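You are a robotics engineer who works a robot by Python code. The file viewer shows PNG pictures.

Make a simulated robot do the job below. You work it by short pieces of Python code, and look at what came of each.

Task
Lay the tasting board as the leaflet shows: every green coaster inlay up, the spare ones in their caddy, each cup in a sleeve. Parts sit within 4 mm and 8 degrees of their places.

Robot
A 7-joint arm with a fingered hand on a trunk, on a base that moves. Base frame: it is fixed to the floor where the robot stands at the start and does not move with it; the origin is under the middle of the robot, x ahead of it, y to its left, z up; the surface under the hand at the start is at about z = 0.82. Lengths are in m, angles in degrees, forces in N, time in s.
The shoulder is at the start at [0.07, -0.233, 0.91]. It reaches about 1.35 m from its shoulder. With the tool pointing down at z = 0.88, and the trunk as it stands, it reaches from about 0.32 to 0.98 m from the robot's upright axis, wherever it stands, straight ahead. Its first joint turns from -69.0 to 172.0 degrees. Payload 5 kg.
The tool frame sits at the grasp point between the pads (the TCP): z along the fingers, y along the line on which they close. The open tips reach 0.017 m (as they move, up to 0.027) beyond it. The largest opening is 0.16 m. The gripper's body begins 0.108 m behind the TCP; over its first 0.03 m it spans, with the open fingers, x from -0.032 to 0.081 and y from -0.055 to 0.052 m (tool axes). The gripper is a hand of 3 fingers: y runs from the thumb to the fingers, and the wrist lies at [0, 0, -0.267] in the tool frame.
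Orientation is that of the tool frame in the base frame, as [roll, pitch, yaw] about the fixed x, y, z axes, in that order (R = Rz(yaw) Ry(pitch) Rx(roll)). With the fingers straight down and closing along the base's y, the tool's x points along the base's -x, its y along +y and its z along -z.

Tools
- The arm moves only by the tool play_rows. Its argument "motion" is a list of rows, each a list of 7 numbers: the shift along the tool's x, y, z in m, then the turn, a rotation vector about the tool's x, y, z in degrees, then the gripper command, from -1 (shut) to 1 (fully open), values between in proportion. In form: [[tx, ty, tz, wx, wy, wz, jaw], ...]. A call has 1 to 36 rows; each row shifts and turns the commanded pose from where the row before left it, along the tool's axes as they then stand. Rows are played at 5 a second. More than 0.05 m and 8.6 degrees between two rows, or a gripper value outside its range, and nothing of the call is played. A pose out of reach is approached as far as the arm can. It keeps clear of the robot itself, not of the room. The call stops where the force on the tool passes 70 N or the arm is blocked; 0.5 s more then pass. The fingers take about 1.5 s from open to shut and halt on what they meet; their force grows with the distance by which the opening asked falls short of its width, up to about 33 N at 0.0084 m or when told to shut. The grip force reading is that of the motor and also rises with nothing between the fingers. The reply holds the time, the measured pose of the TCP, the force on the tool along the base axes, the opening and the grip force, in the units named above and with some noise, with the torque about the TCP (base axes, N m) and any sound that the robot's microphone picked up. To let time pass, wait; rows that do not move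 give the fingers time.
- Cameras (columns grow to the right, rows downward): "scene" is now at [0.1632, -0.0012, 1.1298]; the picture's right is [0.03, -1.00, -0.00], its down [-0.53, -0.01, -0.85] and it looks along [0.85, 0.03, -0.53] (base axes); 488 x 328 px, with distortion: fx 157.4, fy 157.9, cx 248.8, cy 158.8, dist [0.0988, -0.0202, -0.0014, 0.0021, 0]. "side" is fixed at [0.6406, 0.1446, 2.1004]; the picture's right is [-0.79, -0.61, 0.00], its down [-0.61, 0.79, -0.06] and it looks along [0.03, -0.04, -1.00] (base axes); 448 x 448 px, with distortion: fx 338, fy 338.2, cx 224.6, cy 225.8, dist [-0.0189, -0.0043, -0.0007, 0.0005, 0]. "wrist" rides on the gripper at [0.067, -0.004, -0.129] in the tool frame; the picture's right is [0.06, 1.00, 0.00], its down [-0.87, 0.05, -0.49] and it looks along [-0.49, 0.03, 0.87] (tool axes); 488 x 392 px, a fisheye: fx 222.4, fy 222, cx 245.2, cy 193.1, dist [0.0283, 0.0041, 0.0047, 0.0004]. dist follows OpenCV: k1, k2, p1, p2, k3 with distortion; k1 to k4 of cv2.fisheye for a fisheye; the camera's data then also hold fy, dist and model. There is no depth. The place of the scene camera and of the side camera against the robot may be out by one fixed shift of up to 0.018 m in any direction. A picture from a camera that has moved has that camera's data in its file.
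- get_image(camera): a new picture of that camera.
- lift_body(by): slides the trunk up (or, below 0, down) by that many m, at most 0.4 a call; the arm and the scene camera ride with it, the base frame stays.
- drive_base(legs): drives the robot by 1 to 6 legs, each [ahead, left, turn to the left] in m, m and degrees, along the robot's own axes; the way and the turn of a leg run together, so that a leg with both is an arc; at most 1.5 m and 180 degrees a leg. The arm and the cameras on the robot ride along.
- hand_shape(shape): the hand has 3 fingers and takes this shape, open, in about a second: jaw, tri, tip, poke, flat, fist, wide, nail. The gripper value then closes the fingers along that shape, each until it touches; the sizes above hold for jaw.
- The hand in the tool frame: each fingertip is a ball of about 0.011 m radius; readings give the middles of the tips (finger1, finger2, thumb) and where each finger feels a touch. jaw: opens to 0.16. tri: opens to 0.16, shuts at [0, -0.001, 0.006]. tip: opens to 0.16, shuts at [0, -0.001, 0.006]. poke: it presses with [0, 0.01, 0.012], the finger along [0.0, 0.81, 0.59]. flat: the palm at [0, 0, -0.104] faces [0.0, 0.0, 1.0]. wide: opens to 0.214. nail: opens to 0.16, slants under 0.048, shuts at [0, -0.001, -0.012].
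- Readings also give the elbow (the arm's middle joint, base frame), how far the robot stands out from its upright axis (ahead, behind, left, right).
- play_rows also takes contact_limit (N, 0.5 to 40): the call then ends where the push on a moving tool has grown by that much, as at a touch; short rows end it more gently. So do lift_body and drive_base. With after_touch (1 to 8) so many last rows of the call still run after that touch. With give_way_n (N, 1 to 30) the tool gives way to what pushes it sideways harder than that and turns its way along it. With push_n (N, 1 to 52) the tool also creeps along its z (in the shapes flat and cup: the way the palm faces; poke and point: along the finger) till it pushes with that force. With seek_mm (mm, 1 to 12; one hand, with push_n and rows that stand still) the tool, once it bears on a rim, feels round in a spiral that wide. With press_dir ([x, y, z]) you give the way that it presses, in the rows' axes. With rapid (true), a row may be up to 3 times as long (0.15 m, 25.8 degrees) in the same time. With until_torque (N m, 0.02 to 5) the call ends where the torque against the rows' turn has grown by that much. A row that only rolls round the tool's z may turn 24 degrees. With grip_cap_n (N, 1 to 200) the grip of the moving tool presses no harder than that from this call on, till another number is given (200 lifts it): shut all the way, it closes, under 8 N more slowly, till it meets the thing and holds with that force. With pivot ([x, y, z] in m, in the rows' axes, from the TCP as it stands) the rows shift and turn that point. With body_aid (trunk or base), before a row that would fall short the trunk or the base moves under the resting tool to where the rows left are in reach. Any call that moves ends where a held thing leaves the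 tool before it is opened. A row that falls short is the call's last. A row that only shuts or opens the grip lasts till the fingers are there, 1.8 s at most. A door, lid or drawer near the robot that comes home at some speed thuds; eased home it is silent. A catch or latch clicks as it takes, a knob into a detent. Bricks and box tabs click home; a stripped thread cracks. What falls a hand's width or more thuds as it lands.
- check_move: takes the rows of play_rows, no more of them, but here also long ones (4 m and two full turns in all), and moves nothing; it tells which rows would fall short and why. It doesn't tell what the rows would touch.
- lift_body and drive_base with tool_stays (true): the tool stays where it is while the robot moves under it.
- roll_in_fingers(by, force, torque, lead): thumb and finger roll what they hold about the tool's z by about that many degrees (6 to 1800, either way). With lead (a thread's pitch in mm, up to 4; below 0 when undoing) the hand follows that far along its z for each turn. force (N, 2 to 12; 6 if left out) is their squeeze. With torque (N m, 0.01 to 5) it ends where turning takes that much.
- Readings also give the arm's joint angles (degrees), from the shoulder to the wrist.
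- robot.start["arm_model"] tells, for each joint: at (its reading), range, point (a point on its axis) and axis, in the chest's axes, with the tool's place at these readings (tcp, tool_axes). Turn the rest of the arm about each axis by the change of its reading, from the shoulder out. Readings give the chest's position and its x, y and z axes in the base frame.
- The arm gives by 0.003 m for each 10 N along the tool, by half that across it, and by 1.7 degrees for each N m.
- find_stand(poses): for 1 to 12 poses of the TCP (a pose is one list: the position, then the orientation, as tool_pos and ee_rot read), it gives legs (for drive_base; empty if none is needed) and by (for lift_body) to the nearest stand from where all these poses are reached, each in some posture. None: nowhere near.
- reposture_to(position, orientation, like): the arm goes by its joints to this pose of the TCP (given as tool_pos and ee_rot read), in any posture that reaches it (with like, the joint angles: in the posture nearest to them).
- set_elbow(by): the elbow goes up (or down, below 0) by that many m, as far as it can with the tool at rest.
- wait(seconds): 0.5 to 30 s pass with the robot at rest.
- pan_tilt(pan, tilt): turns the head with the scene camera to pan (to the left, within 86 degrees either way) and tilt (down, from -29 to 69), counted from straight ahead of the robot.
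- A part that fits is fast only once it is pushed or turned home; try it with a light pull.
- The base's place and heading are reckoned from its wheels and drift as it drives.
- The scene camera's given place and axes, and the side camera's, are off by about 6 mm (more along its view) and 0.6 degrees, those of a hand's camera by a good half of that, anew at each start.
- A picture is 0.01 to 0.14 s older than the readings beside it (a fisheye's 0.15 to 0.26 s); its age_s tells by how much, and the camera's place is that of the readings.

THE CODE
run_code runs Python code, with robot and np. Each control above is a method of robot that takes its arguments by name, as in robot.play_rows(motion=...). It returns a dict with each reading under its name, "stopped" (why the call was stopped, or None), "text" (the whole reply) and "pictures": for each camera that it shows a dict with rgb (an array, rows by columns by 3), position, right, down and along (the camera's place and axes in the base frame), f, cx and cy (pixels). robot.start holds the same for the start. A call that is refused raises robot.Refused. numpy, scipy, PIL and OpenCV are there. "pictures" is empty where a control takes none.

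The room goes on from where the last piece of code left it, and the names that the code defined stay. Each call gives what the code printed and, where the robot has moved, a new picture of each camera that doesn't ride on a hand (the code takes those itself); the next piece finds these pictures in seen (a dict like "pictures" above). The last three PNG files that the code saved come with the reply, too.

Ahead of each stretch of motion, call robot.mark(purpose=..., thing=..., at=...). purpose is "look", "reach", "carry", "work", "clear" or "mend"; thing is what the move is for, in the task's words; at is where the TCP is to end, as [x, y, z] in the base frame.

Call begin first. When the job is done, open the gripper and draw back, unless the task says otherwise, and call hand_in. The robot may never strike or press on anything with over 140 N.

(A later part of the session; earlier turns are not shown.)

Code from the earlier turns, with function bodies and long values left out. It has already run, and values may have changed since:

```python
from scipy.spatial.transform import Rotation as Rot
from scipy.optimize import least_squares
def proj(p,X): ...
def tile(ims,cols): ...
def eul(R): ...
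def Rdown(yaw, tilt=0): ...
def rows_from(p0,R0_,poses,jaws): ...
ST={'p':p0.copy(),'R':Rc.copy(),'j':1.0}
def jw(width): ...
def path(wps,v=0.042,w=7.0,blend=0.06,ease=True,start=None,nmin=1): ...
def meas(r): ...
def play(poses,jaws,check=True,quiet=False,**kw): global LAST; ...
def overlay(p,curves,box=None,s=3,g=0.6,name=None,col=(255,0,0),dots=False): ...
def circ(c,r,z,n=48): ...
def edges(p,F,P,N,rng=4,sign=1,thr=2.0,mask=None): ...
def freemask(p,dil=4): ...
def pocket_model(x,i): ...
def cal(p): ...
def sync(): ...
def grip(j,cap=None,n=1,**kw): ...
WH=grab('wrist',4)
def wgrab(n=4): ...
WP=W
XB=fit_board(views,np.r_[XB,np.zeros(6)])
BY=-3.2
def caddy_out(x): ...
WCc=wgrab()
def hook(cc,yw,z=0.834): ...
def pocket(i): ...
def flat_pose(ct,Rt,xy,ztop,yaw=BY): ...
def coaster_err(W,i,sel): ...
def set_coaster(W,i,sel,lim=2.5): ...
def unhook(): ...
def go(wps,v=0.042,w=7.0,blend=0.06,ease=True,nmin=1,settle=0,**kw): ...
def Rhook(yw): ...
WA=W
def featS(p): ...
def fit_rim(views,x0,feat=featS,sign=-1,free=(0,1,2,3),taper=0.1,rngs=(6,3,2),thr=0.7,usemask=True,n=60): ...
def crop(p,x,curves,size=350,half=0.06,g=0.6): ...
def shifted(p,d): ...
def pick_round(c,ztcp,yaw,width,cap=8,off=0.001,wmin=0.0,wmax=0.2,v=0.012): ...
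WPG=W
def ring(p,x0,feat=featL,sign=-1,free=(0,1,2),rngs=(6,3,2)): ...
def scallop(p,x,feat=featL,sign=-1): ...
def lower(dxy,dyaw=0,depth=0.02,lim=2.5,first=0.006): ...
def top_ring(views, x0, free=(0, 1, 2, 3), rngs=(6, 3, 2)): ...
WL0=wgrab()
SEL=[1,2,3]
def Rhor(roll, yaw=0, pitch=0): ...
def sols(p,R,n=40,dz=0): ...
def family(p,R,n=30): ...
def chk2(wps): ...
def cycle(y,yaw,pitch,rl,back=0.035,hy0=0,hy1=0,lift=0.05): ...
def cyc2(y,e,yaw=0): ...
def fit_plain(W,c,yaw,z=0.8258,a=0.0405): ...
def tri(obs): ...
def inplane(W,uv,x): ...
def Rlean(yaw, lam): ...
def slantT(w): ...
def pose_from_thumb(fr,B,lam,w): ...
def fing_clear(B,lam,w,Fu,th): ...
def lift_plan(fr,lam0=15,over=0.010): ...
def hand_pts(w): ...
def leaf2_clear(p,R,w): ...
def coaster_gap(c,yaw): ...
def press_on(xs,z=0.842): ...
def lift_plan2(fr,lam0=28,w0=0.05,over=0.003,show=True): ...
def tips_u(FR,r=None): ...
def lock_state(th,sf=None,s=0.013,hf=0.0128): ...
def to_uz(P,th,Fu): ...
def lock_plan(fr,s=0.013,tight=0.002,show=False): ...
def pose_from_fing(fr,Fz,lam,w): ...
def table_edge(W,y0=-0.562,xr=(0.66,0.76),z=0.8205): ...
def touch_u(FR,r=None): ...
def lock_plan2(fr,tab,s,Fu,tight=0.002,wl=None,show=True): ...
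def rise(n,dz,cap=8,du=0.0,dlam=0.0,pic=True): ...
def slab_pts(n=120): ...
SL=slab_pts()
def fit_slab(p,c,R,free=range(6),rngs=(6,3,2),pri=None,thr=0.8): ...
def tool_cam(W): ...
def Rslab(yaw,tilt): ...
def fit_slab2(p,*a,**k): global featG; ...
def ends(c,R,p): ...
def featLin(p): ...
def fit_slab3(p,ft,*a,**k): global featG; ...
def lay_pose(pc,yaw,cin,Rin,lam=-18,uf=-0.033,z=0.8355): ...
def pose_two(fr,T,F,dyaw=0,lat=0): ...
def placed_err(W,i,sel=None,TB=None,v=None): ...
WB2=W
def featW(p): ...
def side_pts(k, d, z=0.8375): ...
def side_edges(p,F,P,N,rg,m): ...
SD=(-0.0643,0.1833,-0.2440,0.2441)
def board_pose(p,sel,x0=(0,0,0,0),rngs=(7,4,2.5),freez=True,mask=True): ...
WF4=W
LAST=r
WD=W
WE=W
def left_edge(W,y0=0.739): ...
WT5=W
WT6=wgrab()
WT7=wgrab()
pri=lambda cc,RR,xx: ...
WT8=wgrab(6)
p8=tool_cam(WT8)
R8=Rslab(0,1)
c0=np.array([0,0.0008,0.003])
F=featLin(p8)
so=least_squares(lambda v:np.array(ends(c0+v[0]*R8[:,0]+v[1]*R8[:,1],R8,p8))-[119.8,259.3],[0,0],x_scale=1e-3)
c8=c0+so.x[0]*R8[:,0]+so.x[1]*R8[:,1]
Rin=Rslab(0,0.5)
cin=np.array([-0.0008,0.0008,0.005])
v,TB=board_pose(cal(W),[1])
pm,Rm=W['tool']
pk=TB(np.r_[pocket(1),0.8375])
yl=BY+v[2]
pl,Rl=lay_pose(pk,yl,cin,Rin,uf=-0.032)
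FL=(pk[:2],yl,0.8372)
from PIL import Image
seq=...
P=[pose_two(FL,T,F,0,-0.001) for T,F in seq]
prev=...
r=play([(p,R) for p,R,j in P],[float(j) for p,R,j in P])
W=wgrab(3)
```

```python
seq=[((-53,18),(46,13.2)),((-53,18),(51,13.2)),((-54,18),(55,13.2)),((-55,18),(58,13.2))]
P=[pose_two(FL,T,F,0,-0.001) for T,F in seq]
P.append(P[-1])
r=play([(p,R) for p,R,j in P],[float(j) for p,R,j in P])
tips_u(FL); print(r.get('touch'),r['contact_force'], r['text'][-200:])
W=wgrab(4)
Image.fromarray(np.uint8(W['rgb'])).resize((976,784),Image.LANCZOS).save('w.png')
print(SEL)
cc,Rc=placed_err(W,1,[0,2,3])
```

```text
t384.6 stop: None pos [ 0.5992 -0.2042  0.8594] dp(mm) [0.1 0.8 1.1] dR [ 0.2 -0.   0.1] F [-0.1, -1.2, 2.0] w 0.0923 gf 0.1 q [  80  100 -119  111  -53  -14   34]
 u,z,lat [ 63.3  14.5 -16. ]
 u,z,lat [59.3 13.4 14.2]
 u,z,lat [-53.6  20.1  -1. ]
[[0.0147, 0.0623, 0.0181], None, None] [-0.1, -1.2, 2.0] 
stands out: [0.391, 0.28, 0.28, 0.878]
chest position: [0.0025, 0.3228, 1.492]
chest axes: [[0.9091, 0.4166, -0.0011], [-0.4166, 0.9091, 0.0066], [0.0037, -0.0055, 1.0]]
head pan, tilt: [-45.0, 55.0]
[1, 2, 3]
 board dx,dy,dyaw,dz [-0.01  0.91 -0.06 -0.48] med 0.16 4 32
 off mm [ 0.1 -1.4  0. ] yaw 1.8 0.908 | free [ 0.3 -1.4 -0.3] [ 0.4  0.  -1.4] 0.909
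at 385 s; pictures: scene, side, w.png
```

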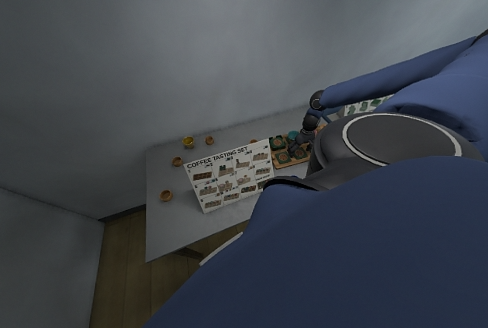

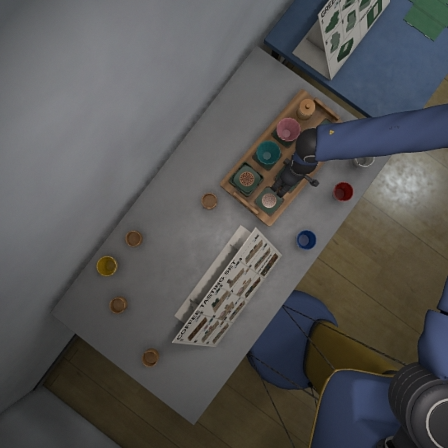

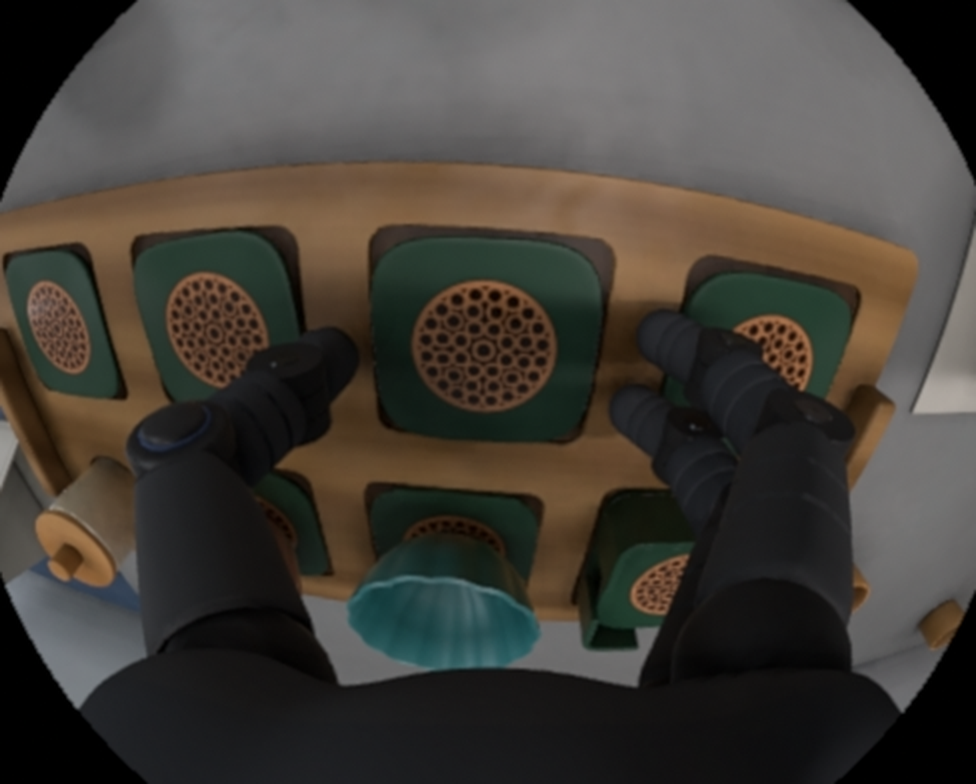

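```python
ims=[]
for W_,c in [(WP,(0.785,0.04,0.029,0.854)),(WB2,(0.815,0.553,0.029,0.854)),(WD,(0.922,0.325,0.029,0.854)),(WT7,(0.6,0.63,0.029,0.854)),(WT8,(0.6,0.63,0.029,0.854)),(WD,(0.93,0.455,0.035,0.875)),(WF4,(0.428,-0.435,0.035,0.875)),(WPG,(0.412,-0.283,0.035,0.875)),(WPG,(0.417,-0.06,0.035,0.875))]:
    p=cal(W_)
    try: ims.append(crop(p,c,[],size=380,half=0.06))
    except Exception as e: print(e)
Image.fromarray(tile(ims,3)).save('a.png')
```

```text
at 385 s; pictures: a.png
```

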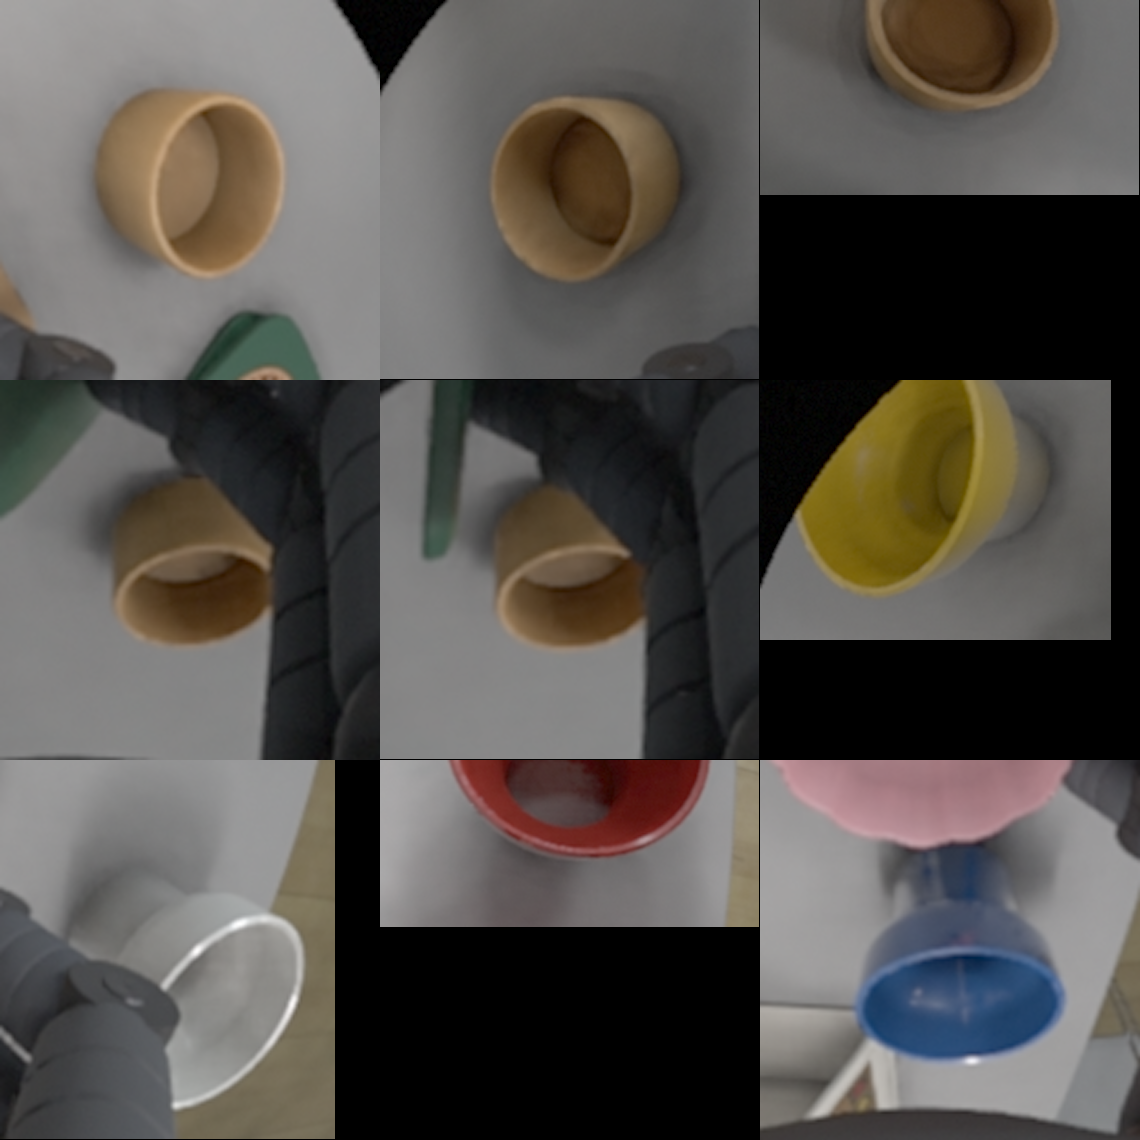

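```python
allW={k:v_ for k,v_ in globals().items() if isinstance(v_,dict) and 'rgb' in v_ and v_.get('model')=='fisheye' and 'tool' in v_ and k.startswith('W')}
def vis(c,z=0.85,maxd=0.4):
    out=[]
    for k,W_ in allW.items():
        p=cal(W_); uv=proj(p,np.r_[c[:2],z]); d=np.linalg.norm(np.r_[c[:2],z]-p['position'])
        if d<maxd and 15<uv[0]<473 and 15<uv[1]<380 and np.hypot(uv[0]-245,uv[1]-193)<230 and freemask(p)[int(uv[1]),int(uv[0])]: out.append((k,round(d,3)))
    return out
SL=[(0.785,0.040),(0.922,0.325),(0.815,0.553),(0.600,0.630)]
for c in SL: print(c,vis(c))
for c in [(0.93,0.455),(0.417,-0.06),(0.412,-0.283),(0.428,-0.435)]: print(c,vis(c,0.88))
ims=[]
for k,d in vis(SL[0])[:12]:
    ims.append(crop(cal(allW[k]),(0.785,0.04,0.029,0.854),[circ((0.785,0.04),0.029,0.854)[0]],size=280,half=0.055))
Image.fromarray(tile(ims,4)).save('a.png')
```

```text
(0.785, 0.04) [('WH', np.float64(0.201)), ('WP', np.float64(0.221)), ('WL0', np.float64(0.258))]
(0.922, 0.325) [('WJ', np.float64(0.295))]
(0.815, 0.553) [('WA', np.float64(0.154)), ('WJ', np.float64(0.371)), ('WB2', np.float64(0.175)), ('WD', np.float64(0.244)), ('WT7', np.float64(0.193)), ('WT8', np.float64(0.2))]
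(0.6, 0.63) [('WCc', np.float64(0.241)), ('WE', np.float64(0.229)), ('WT5', np.float64(0.222)), ('WT6', np.float64(0.226)), ('WT7', np.float64(0.233)), ('WT8', np.float64(0.238))]
(0.93, 0.455) [('WA', np.float64(0.207))]
(0.417, -0.06) [('WPK', np.float64(0.226)), ('WPG', np.float64(0.204)), ('WF1', np.float64(0.234)), ('WF1b', np.float64(0.245)), ('W_', np.float64(0.204))]
(0.412, -0.283) []
(0.428, -0.435) [('WF4', np.float64(0.195))]
at 385 s; pictures: a.png
```

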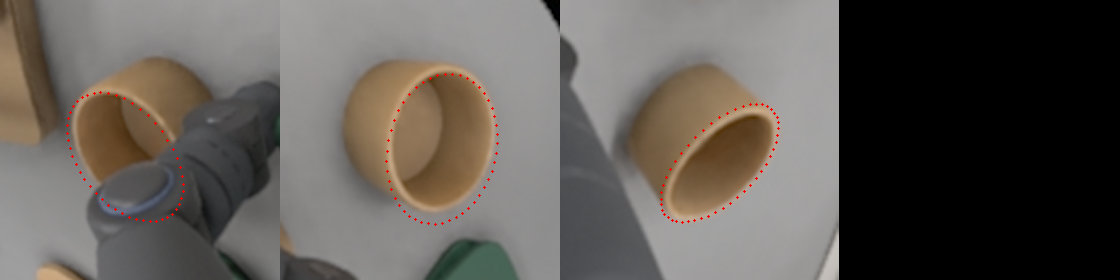

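```python
V=[cal(WH),cal(WP),cal(WL0)]
s1=top_ring(V,[0.788,0.040,0.027,0.853],rngs=(5,3,2))
s1o=fit_rim(V,s1+[0,0,0.001,0],featS,-1,(0,1,2,3),taper=0.0)
V3=[cal(WA),cal(WB2),cal(WD),cal(WT7),cal(WT8)]
s3=top_ring(V3,[0.815,0.553,0.027,0.853],rngs=(7,3,2))
s3o=fit_rim(V3,s3+[0,0,0.001,0],featS,-1,(0,1,2,3),taper=0.0)
V4=[cal(w_) for w_ in (WCc,WE,WT5,WT6,WT7,WT8)]
s4=top_ring(V4,[0.6,0.63,0.027,0.853],rngs=(7,3,2))
s4o=fit_rim(V4,s4+[0,0,0.001,0],featS,-1,(0,1,2,3),taper=0.0)
ims=[]
for VV,s in ((V,s1o),(V3[:3],s3o),(V4[:3],s4o)):
    for p in VV: ims.append(crop(p,s,[circ(s,s[2],s[3])[0],circ(s,0.025,0.8195)[0]],size=380,half=0.05))
Image.fromarray(tile(ims,3)).save('a.png')
```

```text
top ring [0.7823 0.0425 0.0271 0.8527] med 0.26 n 117
 rim [0.7825 0.0427 0.0291 0.8502] med 0.38 n 79
 top ring [0.811  0.5508 0.0271 0.8529] med 0.32 n 156
 rim [0.8125 0.5518 0.028  0.852 ] med 0.18 n 88
 top ring [0.5996 0.6289 0.0272 0.8531] med 0.48 n 210
 rim [0.6011 0.6306 0.0279 0.8517] med 0.40 n 141
at 385 s; pictures: a.png
```

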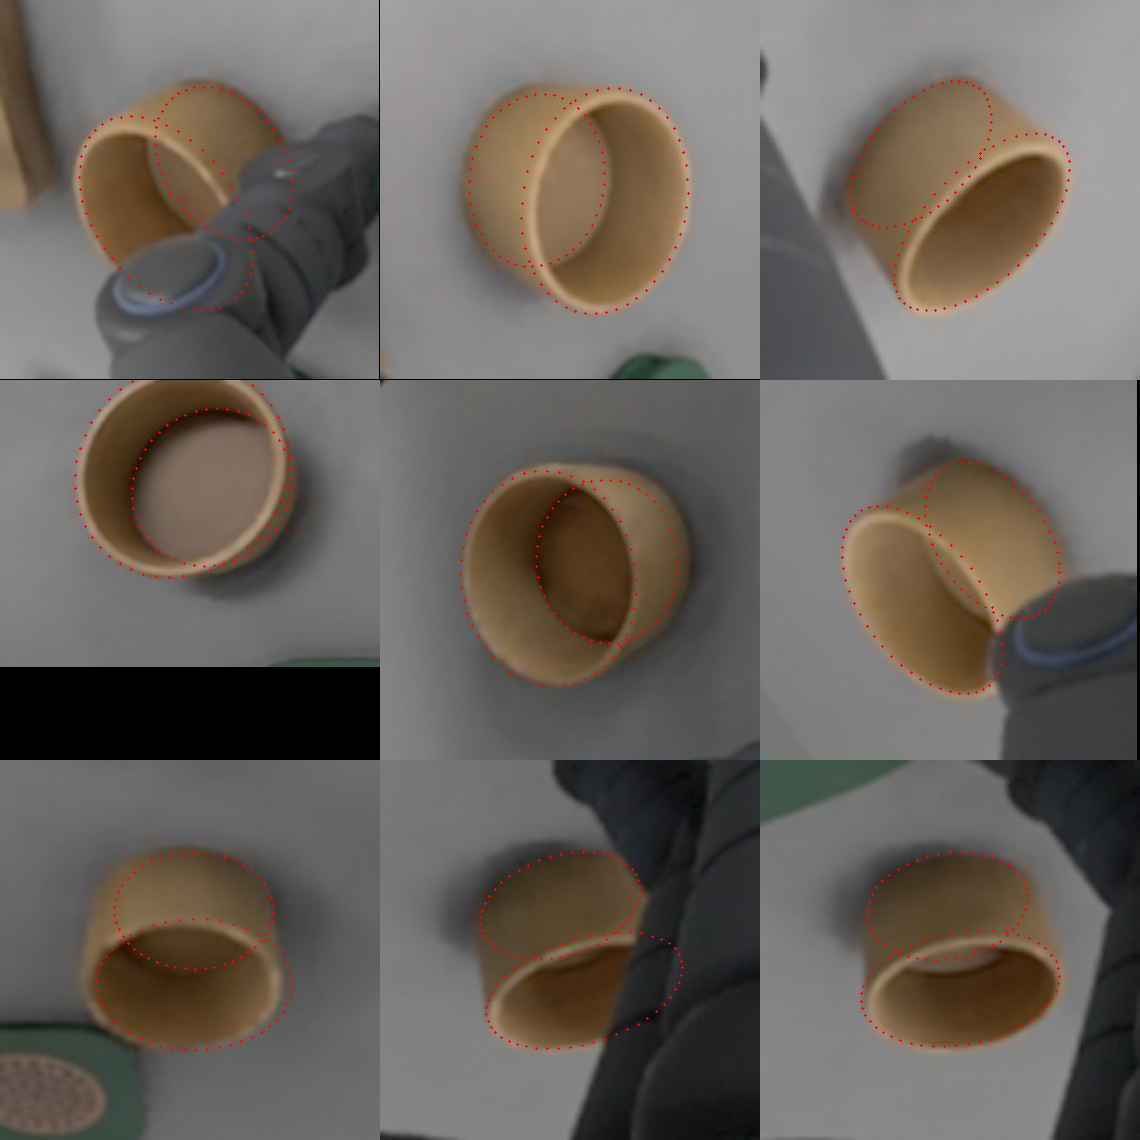

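```python
def sil(p,x,prof,n=7):
    # silhouette points of a solid of revolution; prof: list of (r,z)
    C=p['position']; d=np.r_[C[:2]-np.array(x[:2])]; D=np.linalg.norm(d); a0=np.arctan2(d[1],d[0]); P=[];N=[]
    for (r0,z0),(r1,z1) in zip(prof[:-1],prof[1:]):
        s=(r1-r0)/(z1-z0)
        for t in (np.arange(n)+0.5)/n:
            r=r0+(r1-r0)*t; z=z0+(z1-z0)*t; c=(r+s*(C[2]-z))/D
            c=np.clip(c,-0.999,0.999)
            for sg in(-1,1):
                a=a0+sg*np.arccos(c); P.append([x[0]+r*np.cos(a),x[1]+r*np.sin(a),z]); N.append([np.cos(a),np.sin(a),-s])
    N=np.array(N); return np.array(P),N/np.linalg.norm(N,axis=1,keepdims=True)
def sleeve_pts(p,x):
    # x: cx,cy,r top,z top,r bottom,z bottom
    P1,N1=circ(x,x[2],x[3],48); P2,N2=circ(x,x[4],x[5],48); s=(x[2]-x[4])/(x[3]-x[5])
    P3,N3=sil(p,x,[(x[4],x[5]),(x[2],x[3])])
    d1=P1-p['position']; d2=P2-p['position']
    ok1=(N1*d1).sum(1)/(-d1[:,2])>-s; ok2=(N2*d2).sum(1)/(-d2[:,2])<-s
    D=np.linalg.norm(p['position'][:2]-np.array(x[:2])); ok3=np.full(len(P3),D>x[2]+s*(p['position'][2]-x[3])+0.004)
    return np.vstack([P1,P2,P3]),np.vstack([N1,N2,N3]),np.r_[ok1,ok2,ok3]
def fit_vs(model,x0,views,feat,sign,free,rngs=(5,3,2),thr=0.7,masks=None,verb=True):
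    x=np.array(x0,float); free=list(free); Fs=[feat(p) for p in views]; Ms=masks or [freemask(p) for p in views]
    for rg in rngs:
        obs=[]
        for p,F,m in zip(views,Fs,Ms):
            P,N,o=model(p,x); e,n,ok=edges(p,F,P,N,rg,sign,thr,m); obs.append((e,n,ok&o))
        def res(y):
            xx=x.copy(); xx[free]=y
            return np.concatenate([(((proj(p,model(p,xx)[0])-e)*n).sum(1))[ok] for p,(e,n,ok) in zip(views,obs)])
        s=least_squares(res,x[free],loss='cauchy',f_scale=0.5,x_scale='jac'); x[free]=s.x
    if verb: print(' fit',np.round(x,4),'med %.2f n %d'%(np.median(np.abs(s.fun)),len(s.fun)))
    return x
ims=[]
for VV,s in ((V,s1),(V3,s3),(V4,s4)):
    for p in VV:
        x=fit_vs(sleeve_pts,[s[0],s[1],0.0285,0.8525,0.027,0.8195],[p],featS,-1,(0,1,2,4))
        P,N,o=sleeve_pts(p,x); ims.append(crop(p,x,[P[o]],size=280,half=0.05))
    print()
Image.fromarray(tile(ims,4)).save('a.png')
```

```text
fit [0.78   0.0422 0.027  0.8525 0.0248 0.8195] med 0.25 n 29
 fit [0.7806 0.0412 0.0287 0.8525 0.0258 0.8195] med 0.42 n 62
 fit [0.7832 0.0436 0.026  0.8525 0.0268 0.8195] med 0.38 n 56

 fit [0.8127 0.552  0.0279 0.8525 0.0268 0.8195] med 0.07 n 23
numpy/_core/fromnumeric.py:3860: RuntimeWarning: Mean of empty slice.
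  return _methods._mean(a, axis=axis, dtype=dtype,
numpy/_core/_methods.py:144: RuntimeWarning: invalid value encountered in scalar divide
  ret = ret.dtype.type(ret / rcount)
 fit [0.811  0.5508 0.0285 0.8525 0.027  0.8195] med nan n 0
 fit [0.8122 0.5517 0.0274 0.8525 0.0263 0.8195] med 0.24 n 41
 fit [0.8116 0.5513 0.0267 0.8525 0.0255 0.8195] med 0.05 n 14
 fit [0.8112 0.5516 0.0281 0.8525 0.0416 0.8195] med 0.53 n 15

 fit [0.5651 0.6551 0.0749 0.8525 0.027  0.8195] med 0.00 n 3
 fit [0.6029 0.6318 0.0277 0.8525 0.0231 0.8195] med 0.05 n 15
 fit [0.6004 0.6303 0.0271 0.8525 0.0281 0.8195] med 0.17 n 37
 fit [0.6039 0.6321 0.0283 0.8525 0.0267 0.8195] med 0.20 n 35
 fit [0.6019 0.6309 0.0274 0.8525 0.0234 0.8195] med 0.11 n 24
 fit [0.601  0.6306 0.0277 0.8525 0.0234 0.8195] med 0.12 n 21
at 385 s; pictures: a.png
```

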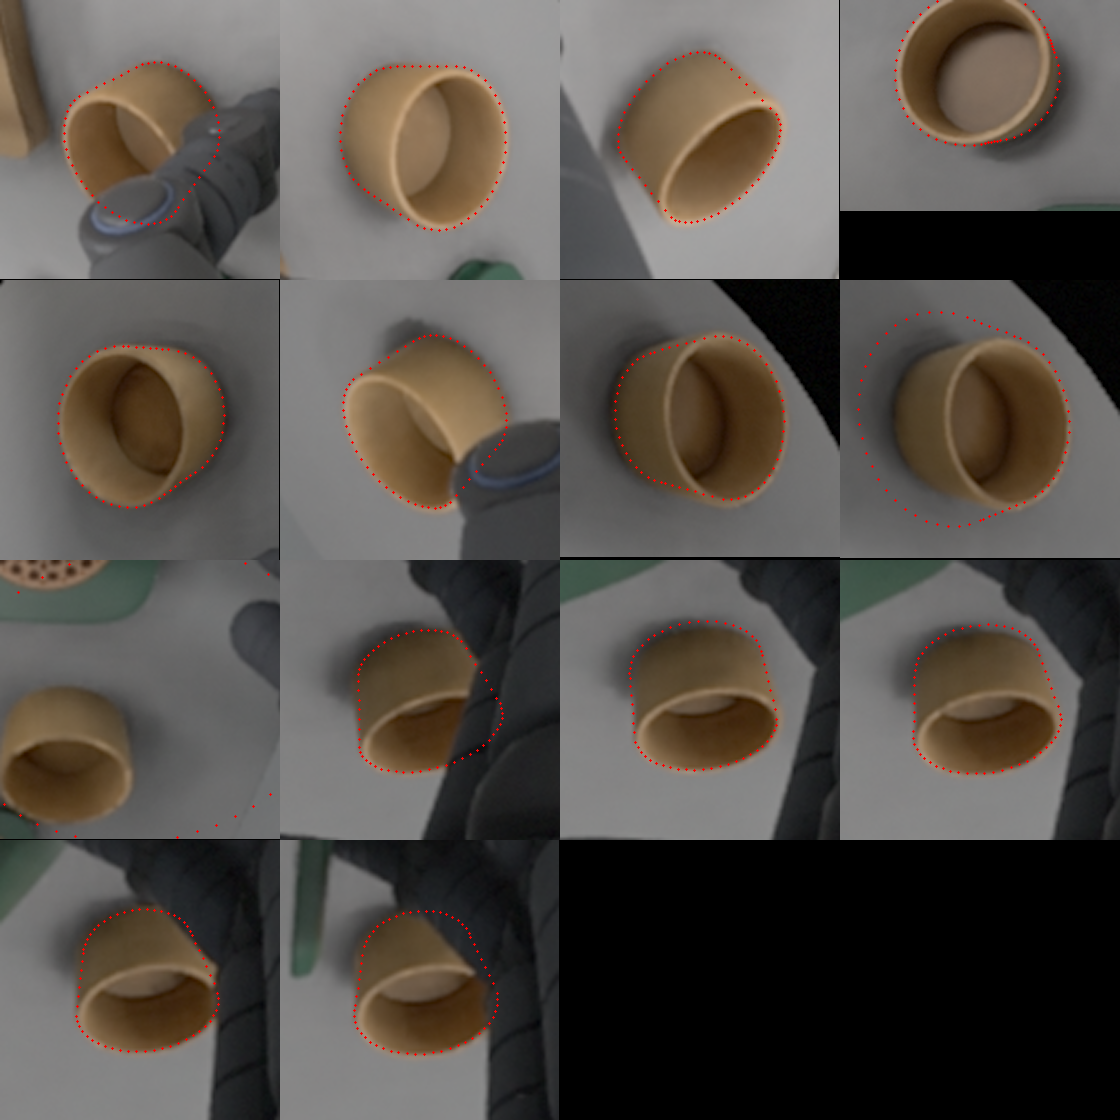

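```python
sA=np.array([0.7815,0.042])
robot.mark(purpose="clear",thing="green coaster",at=[0.6,-0.2,0.91])
sync()
ps,js=path([([0.599,-0.204,0.915],Rdown(-3),jw(0.088)),([0.64,-0.12,0.945],Rdown(-2),jw(0.08)),([sA[0]-0.01,sA[1]-0.02,0.935],Rdown(0),jw(0.078)),([sA[0],sA[1]-0.001,0.888],)],v=0.04,blend=0.03)
print(len(ps),[np.round(p[0],3).tolist() for p in ps])
k=3
r=play(ps[:k],js[:k])
robot.mark(purpose="reach",thing="sleeve",at=[float(sA[0]),float(sA[1]),0.846])
r=play(ps[k:]+[ps[-1]],js[k:]+[js[-1]])
W=wgrab(4); WSA=W; p=cal(W)
x=top_ring([p],[sA[0],sA[1],0.0271,0.8528],free=(0,1,2))
x=top_ring([p],[sA[0],sA[1],0.0271,0.8528],free=(0,1,3))
x2=fit_vs(sleeve_pts,[x[0],x[1],0.028,0.8525,0.0263,0.8195],[p],featS,-1,(0,1,2,4))
P,N,o=sleeve_pts(p,x2)
Image.fromarray(overlay(p,[P[o],circ(x,x[2],x[3])[0]],None,2,0.7,dots=True)).save('w.png')
```

```text
12 [[0.599, -0.204, 0.869], [0.6, -0.203, 0.898], [0.611, -0.179, 0.924], [0.627, -0.146, 0.936], [0.647, -0.114, 0.943], [0.672, -0.085, 0.943], [0.698, -0.057, 0.941], [0.724, -0.029, 0.939], [0.751, -0.001, 0.937], [0.773, 0.026, 0.922], [0.78, 0.037, 0.897], [0.782, 0.041, 0.888]]
t386.1 stop: None pos [ 0.6104 -0.1806  0.9216] dp(mm) [-0.6 -1.2 -2.2] dR [-0.3  0.  -0.3] F [0.1, -0.2, 0.5] w 0.0846 gf 0.0 q [  84  103 -114  115  -62  -11   37]
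t388.4 stop: None pos [0.7813 0.0407 0.8843] dp(mm) [-0.2 -0.3 -3.7] dR [-0.1 -0.2 -0.2] F [0.8, -0.6, 0.7] w 0.0786 gf 0.0 q [  83   74 -112  103  -62   -9   52]
 top ring [0.7812 0.042  0.0272 0.8528] med 0.23 n 38
 top ring [0.781  0.042  0.0271 0.8534] med 0.23 n 38
 fit [0.7796 0.0418 0.0288 0.8525 0.0262 0.8195] med 0.18 n 48
at 388 s; pictures: scene, side, w.png
```

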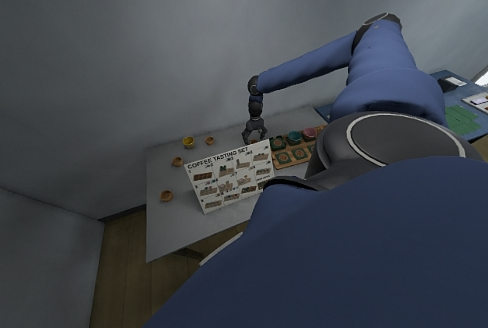

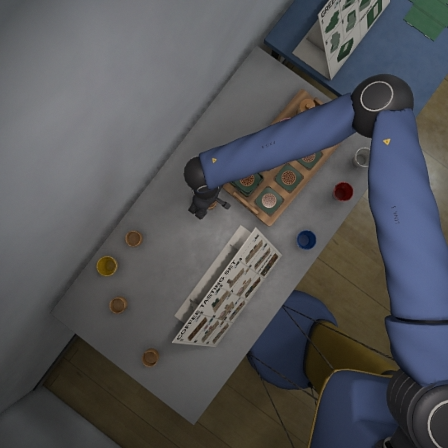

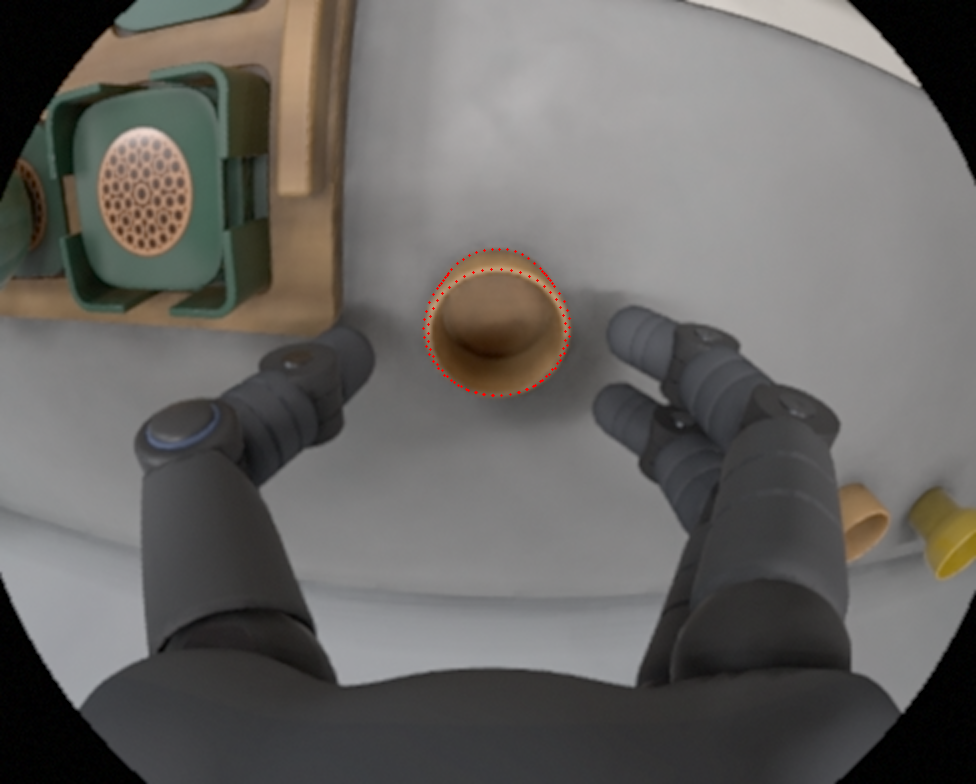

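```python
r=pick_round([0.7808,0.042],0.846,0,0.074,cap=8,wmin=0.045,wmax=0.06)
W=wgrab(3); WSAg=W; p=cal(W)
x=top_ring([p],[0.781,0.042,0.0271,0.8528],free=(0,1,3))
pm,Rm=meas(LAST); print('in hand',Rm.T@(np.r_[x[:2],x[3]]-pm))
Image.fromarray(overlay(p,[circ(x,x[2],x[3])[0]],None,2,0.7,dots=True)).save('w.png')
```

```text
t389.9 stop: None pos [0.78   0.0396 0.8479] dp(mm) [-0.8 -1.4  1.9] dR [-0.1  0.2  0.3] F [0.4, -0.4, 0.1] w 0.0734 gf 0.1 q [  81   72 -115  100  -58   -9   51]
t391.6 stop: None pos [0.7802 0.0395 0.8481] dp(mm) [-0.6 -1.5  2.1] dR [-0.1  0.2  0.3] F [-0.3, -0.2, -0.3] w 0.0498 gf 8.2 q [  81   72 -115  100  -58   -9   51]
  [[0.015, 0.0356, 0.0059], [-0.0152, 0.0361, 0.0071], [-0.0004, -0.0359, 0.0057]] [[0.0102, 0.0277, 0.0061], [-0.013, 0.0272, 0.0059], [0.0012, -0.0272, 0.0052]] [0.06, 0.06, -0.05]
 top ring [0.7822 0.0427 0.0271 0.8537] med 0.27 n 28
in hand [-0.002   0.0032 -0.0056]
at 392 s; pictures: scene, side, w.png
```

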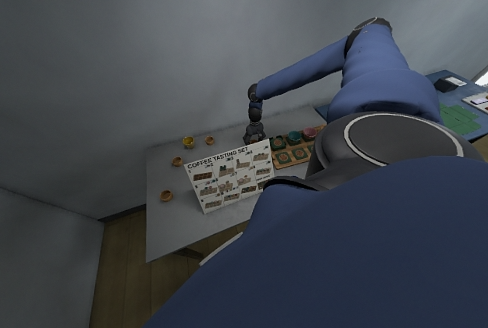

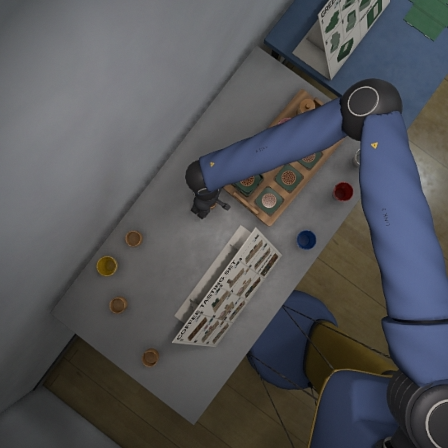

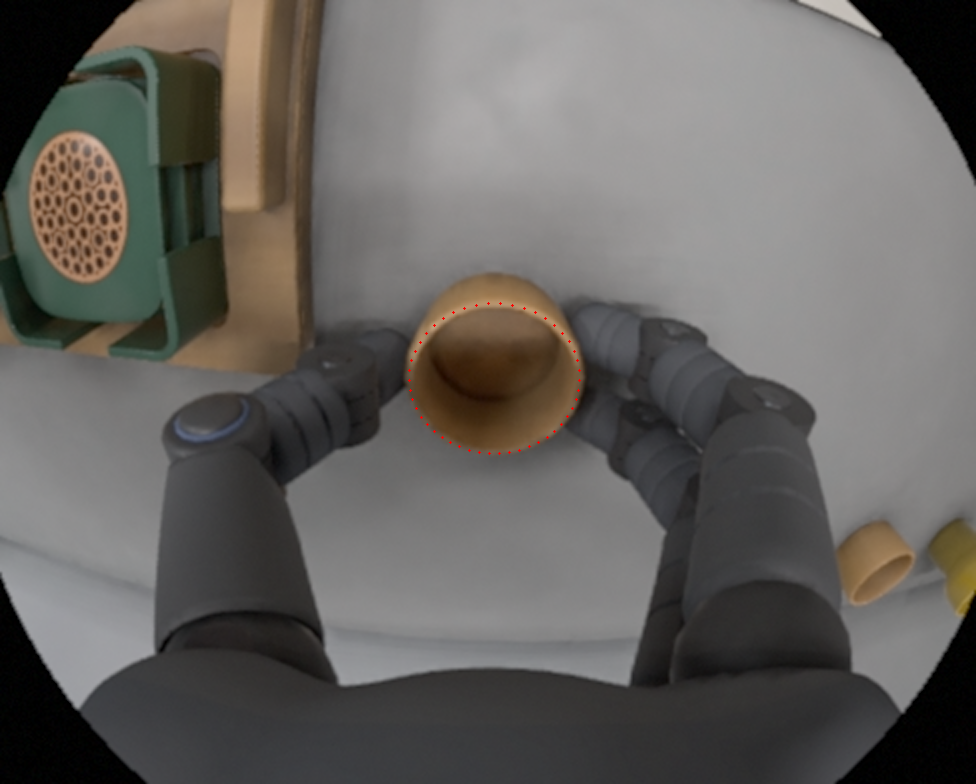

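```python
def sleeve_in(W,x0=None,verb=True):
    p=cal(W); pm,Rm=W['tool']; c=pm+Rm@np.array(x0 if x0 is not None else [-0.001,0.0025,-0.006])
    x=top_ring([p],[c[0],c[1],0.0271,c[2]],free=(0,1,3),rngs=(5,3,2))
    ci=Rm.T@(np.r_[x[:2],x[3]]-pm)
    if verb: print(' in hand',np.round(ci*1e3,1))
    return x,ci
t=pocket(2)
robot.mark(purpose="carry",thing="sleeve",at=[float(t[0]),float(t[1]),0.871])
sync()
r=go([([0.78,0.035,0.925],Rdown(0)),([0.62,-0.12,0.94],Rdown(-2)),([t[0]+0.003,t[1]+0.02,0.925],Rdown(-3)),([t[0]-0.001,t[1]-0.002,0.888],)],v=0.04,blend=0.035,settle=2)
W=wgrab(4); p=cal(W)
x,ci=sleeve_in(W)
v,TB=board_pose(p,[0,1,3])
tg=TB(np.r_[pocket(2),0.8425]); print('target',tg,'err mm',(x[:2]-tg[:2])*1e3)
Image.fromarray(overlay(p,[circ(x,x[2],x[3])[0],circ(tg,0.0276,tg[2])[0]],None,2,0.7,dots=True)).save('w.png')
```

```text
t395.7 stop: None pos [ 0.5919 -0.3218  0.8873] dp(mm) [-0.1  0.6 -0.7] dR [-0.2  0.  -0.3] F [0.3, 0.2, 0.1] w 0.0496 gf 7.8 q [  82  109 -117  103  -56   -6   20]
 top ring [ 0.5929 -0.3193  0.0271  0.8954] med 0.26 n 31
 in hand [-0.9  2.6 -8.1]
 board dx,dy,dyaw,dz [ 1.07 -1.25  0.02 -1.62] med 0.12 4 24
target [ 0.594  -0.3217  0.8409] err mm [-1.1375  2.4605]
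at 396 s; pictures: scene, side, w.png
```

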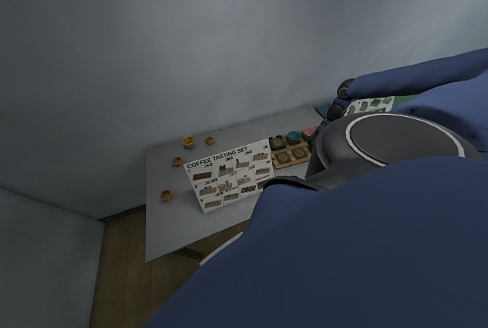

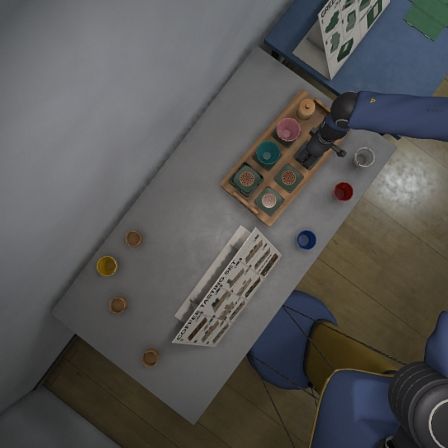

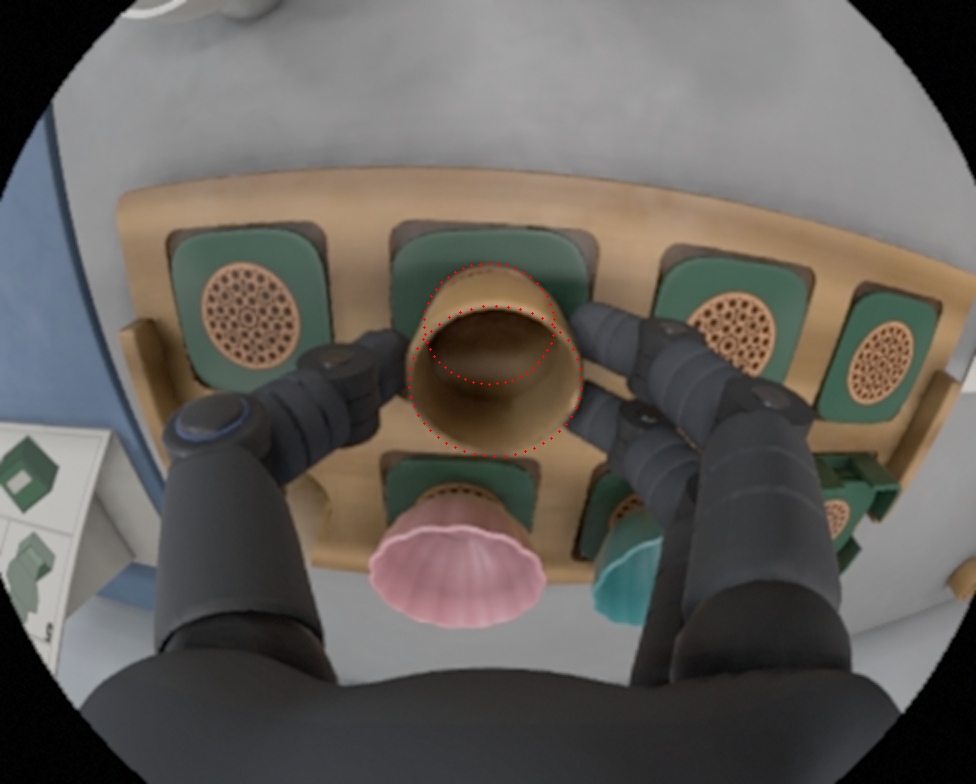

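```python
for i in (0,1,3):
    try: print(i,end=''); placed_err(W,i,TB=TB,v=v)
    except Exception as e: print(e)
for fr in [(0,1,2,3),(0,1,2)]:
    xx=top_ring([p],[x[0],x[1],0.0271,0.8933],free=fr,rngs=(3,2))
def sl_rigid(p,x): return sleeve_pts(p,[x[0],x[1],x[2],x[3],x[2]-0.002,x[3]-0.0335])
xs=fit_vs(sl_rigid,[x[0],x[1],0.0283,0.894],[p],featW,-1,(0,1,3),rngs=(3,2))
P,N,o=sl_rigid(p,xs)
Image.fromarray(overlay(p,[P[o]],(170,100,330,260),6,0.7,dots=True)).save('w.png')
```

```text
0 off mm [ 0.6 -3.2  0. ] yaw -0.1 0.913 | free [ 1.4 -1.1 -1.7] [ 0.3  0.1 -3.2] 0.917
1 off mm [-0.1 -1.4  0. ] yaw 1.7 0.473 | free [ 0.2 -0.9 -0.9] [ 1.2  0.2 -1.4] 0.475
3 off mm [-0.2  2.4  0. ] yaw 0.1 0.952 | free [ 0.   2.1 -0.6] [-0.2 -0.2 -3.1] 0.952
 top ring [ 4.4685 -0.2745  1.5526 -5.9132] med 0.26 n 31
 top ring [ 0.5941 -0.3193  0.0276  0.8933] med 0.26 n 31
 fit [ 0.5897 -0.3186  0.0283  0.895 ] med 0.34 n 43
at 396 s; pictures: w.png
```

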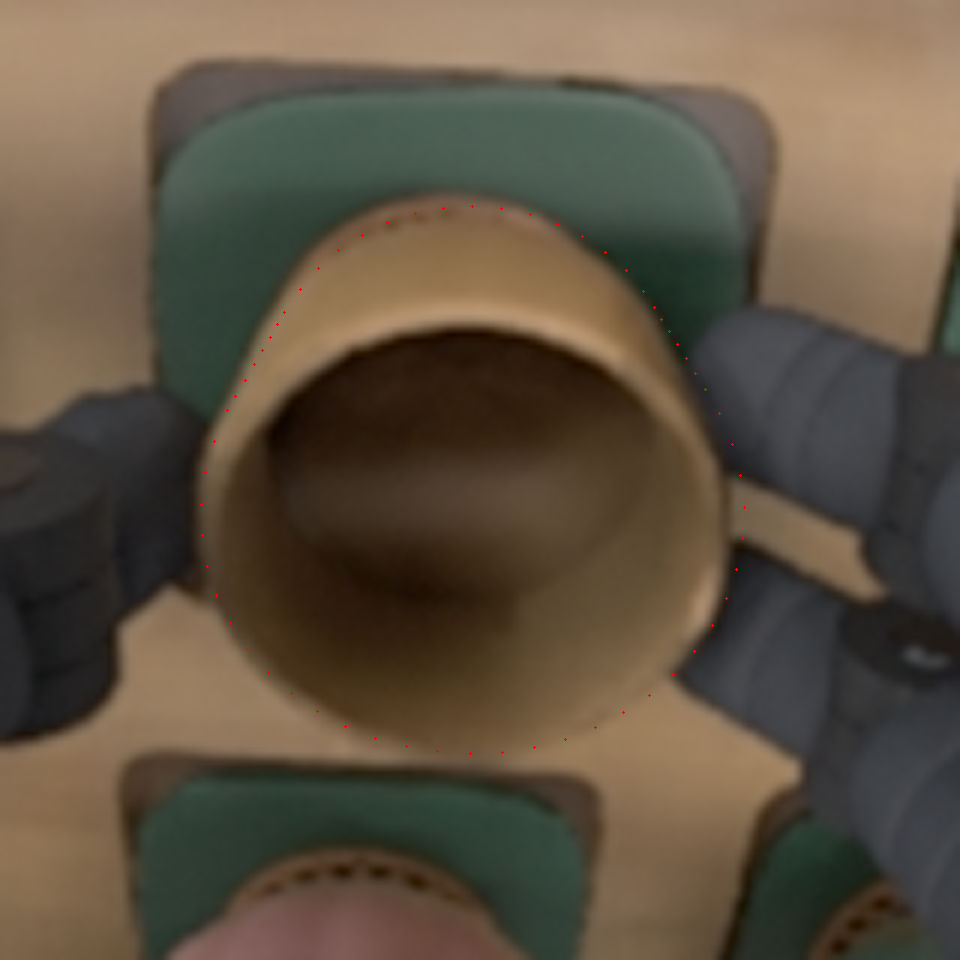

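```python
r=lower([0.0005,-0.0020],0,depth=0.022,lim=2.0,first=0.009)
print(r['stopped'],r.get('mean force'),r['contact_force'])
W=wgrab(4); p=cal(W)
x,ci=sleeve_in(W)
v,TB=board_pose(p,[0,1,3])
tg=TB(np.r_[pocket(2),0.8425]); print('target',tg,'err mm',(x[:2]-tg[:2])*1e3)
Image.fromarray(overlay(p,[circ(x,x[2],x[3])[0],circ(tg,0.0276,tg[2])[0]],(130,80,370,280),4,0.7,dots=True)).save('w.png')
```

```text
t397.7 stop: stopped in row 6: the force on the tool changed by as much as was asked; the commanded pose now lies on the row's line, as far along as the tool got pos [ 0.5932 -0.323   0.868 ] dp(mm) [0.8 0.8 2.7] dR [ 0. -0.  0.] F [0.1, -0.8, 0.0] w 0.0496 gf 7.3 q [  81  107 -119  102  -53   -5   20]
stopped in row 6: the force on the tool changed by as much as was asked; the commanded pose now lies on the row's line, as far along as the tool got None [0.1, -0.8, 0.0]
 top ring [ 0.5945 -0.3213  0.0271  0.8765] med 0.22 n 29
 in hand [-1.2  1.8 -8.5]
 board dx,dy,dyaw,dz [ 0.25 -2.02  0.06  0.16] med 0.09 5 24
target [ 0.5933 -0.3225  0.8427] err mm [1.1923 1.2623]
at 398 s; pictures: scene, side, w.png
```

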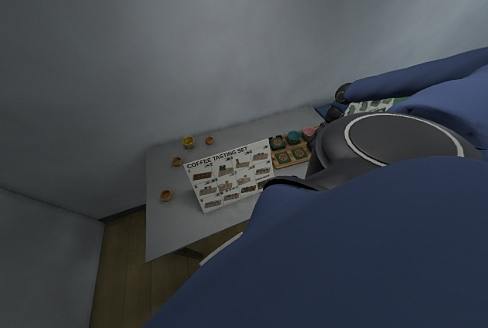

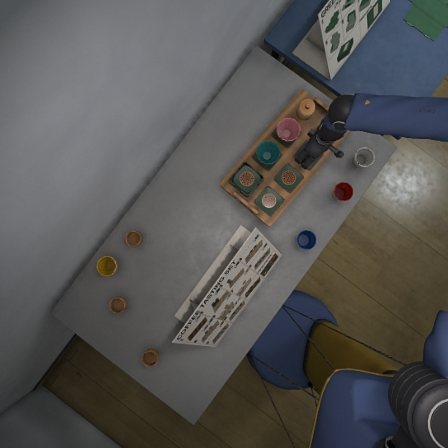

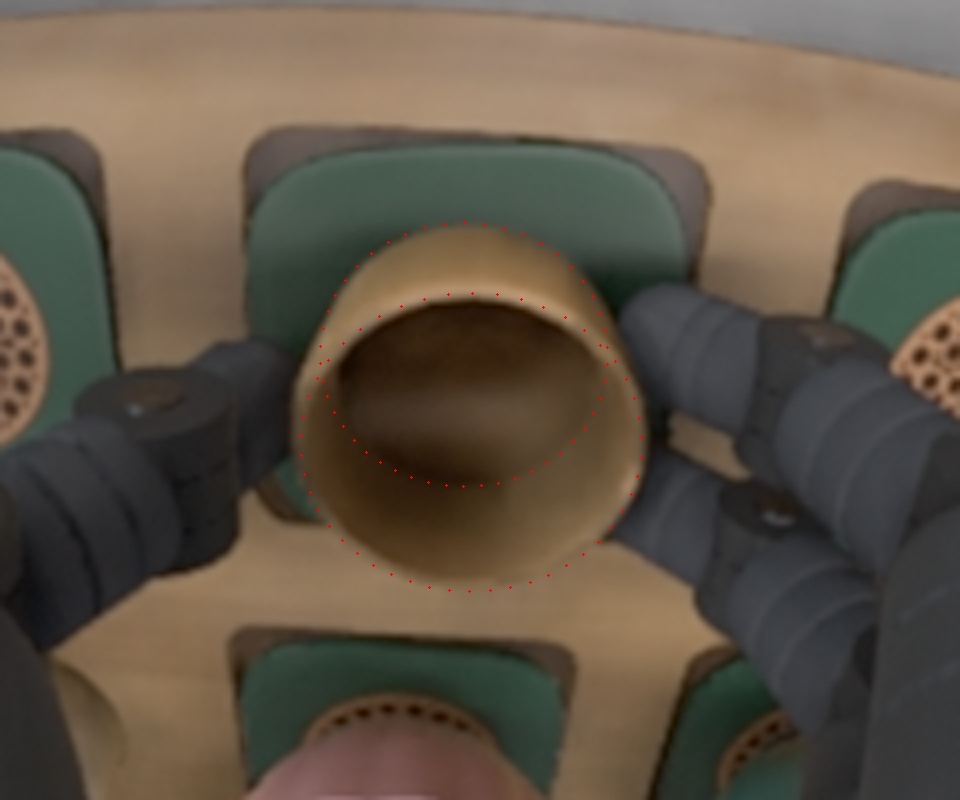

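```python
robot.mark(purpose="clear",thing="sleeve",at=[0.595,-0.32,0.92])
sync(); r=grip(jw(0.072))
p0=ST['p'].copy()
sB=np.array([0.922,0.325])
ps,js=path([([p0[0],p0[1],0.925],Rdown(-3),jw(0.076)),([0.64,-0.12,0.95],Rdown(12),jw(0.078)),([0.79,0.07,0.95],Rdown(28)),([sB[0]-0.015,sB[1]-0.03,0.935],Rdown(45)),([sB[0],sB[1],0.89],)],v=0.045,blend=0.035)
print(len(ps),[np.round(p_[0],3).tolist() for p_ in ps[:5]])
c=robot.check_move(motion=rows_from(ST['p'],ST['R'],ps,js)); print(c['text'][:200])
k=3
r=play(ps[:k],js[:k]); W=wgrab(2); WS3=W
robot.mark(purpose="reach",thing="sleeve",at=[float(sB[0]),float(sB[1]),0.846])
r=play(ps[k:]+[ps[-1]]*2,js[k:]+[js[-1]]*2)
W=wgrab(4); WSB=W; p=cal(W)
x=top_ring([p],[sB[0],sB[1],0.0271,0.8530],free=(0,1,2),rngs=(9,4,2))
x2=fit_vs(sleeve_pts,[x[0],x[1],0.028,0.8525,0.0263,0.8195],[p],featS,-1,(0,1,2,4))
P,N,o=sleeve_pts(p,x2)
Image.fromarray(overlay(p,[P[o],circ(x,x[2],x[3])[0]],None,2,0.7,dots=True)).save('w.png')
Image.fromarray(overlay(cal(WS3),[],None,2,0.7,dots=True)).save('a.png')
```

```text
t398.8 stop: None pos [ 0.5931 -0.323   0.8682] dp(mm) [-0.1  0.   0.2] dR [0. 0. 0.] F [-0.2, -0.3, 0.6] w 0.0705 gf 0.0 q [  81  107 -119  102  -53   -5   20]
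20 [[0.593, -0.323, 0.879], [0.594, -0.32, 0.912], [0.603, -0.282, 0.93], [0.613, -0.239, 0.935], [0.623, -0.195, 0.941]]
every row is in reach
fingertips at the last pose, as now bent (base frame): [[0.876, 0.347, 0.887], [0.897, 0.368, 0.886], [0.953, 0.291, 0.888]]
t400.1 stop: None pos [ 0.6017 -0.2829  0.9301] dp(mm) [-1.  -1.1  0. ] dR [0.1 0.  0.2] F [-0.6, 0.2, 0.4] w 0.075 gf 0.0 q [  82  109 -111  108  -61   -6   21]
t404.8 stop: None pos [0.9171 0.3249 0.8936] dp(mm) [-4.9 -0.1  3.6] dR [0.2 0.1 0. ] F [0.5, 0.4, -0.4] w 0.0765 gf 0.1 q [  83   44 -106   80  -68   -2   16]
 top ring [0.9191 0.3254 0.0273 0.853 ] med 0.19 n 33
 fit [0.9189 0.3252 0.0299 0.8525 0.0274 0.8195] med 0.22 n 43
at 405 s; pictures: scene, side, w.png, a.png
```

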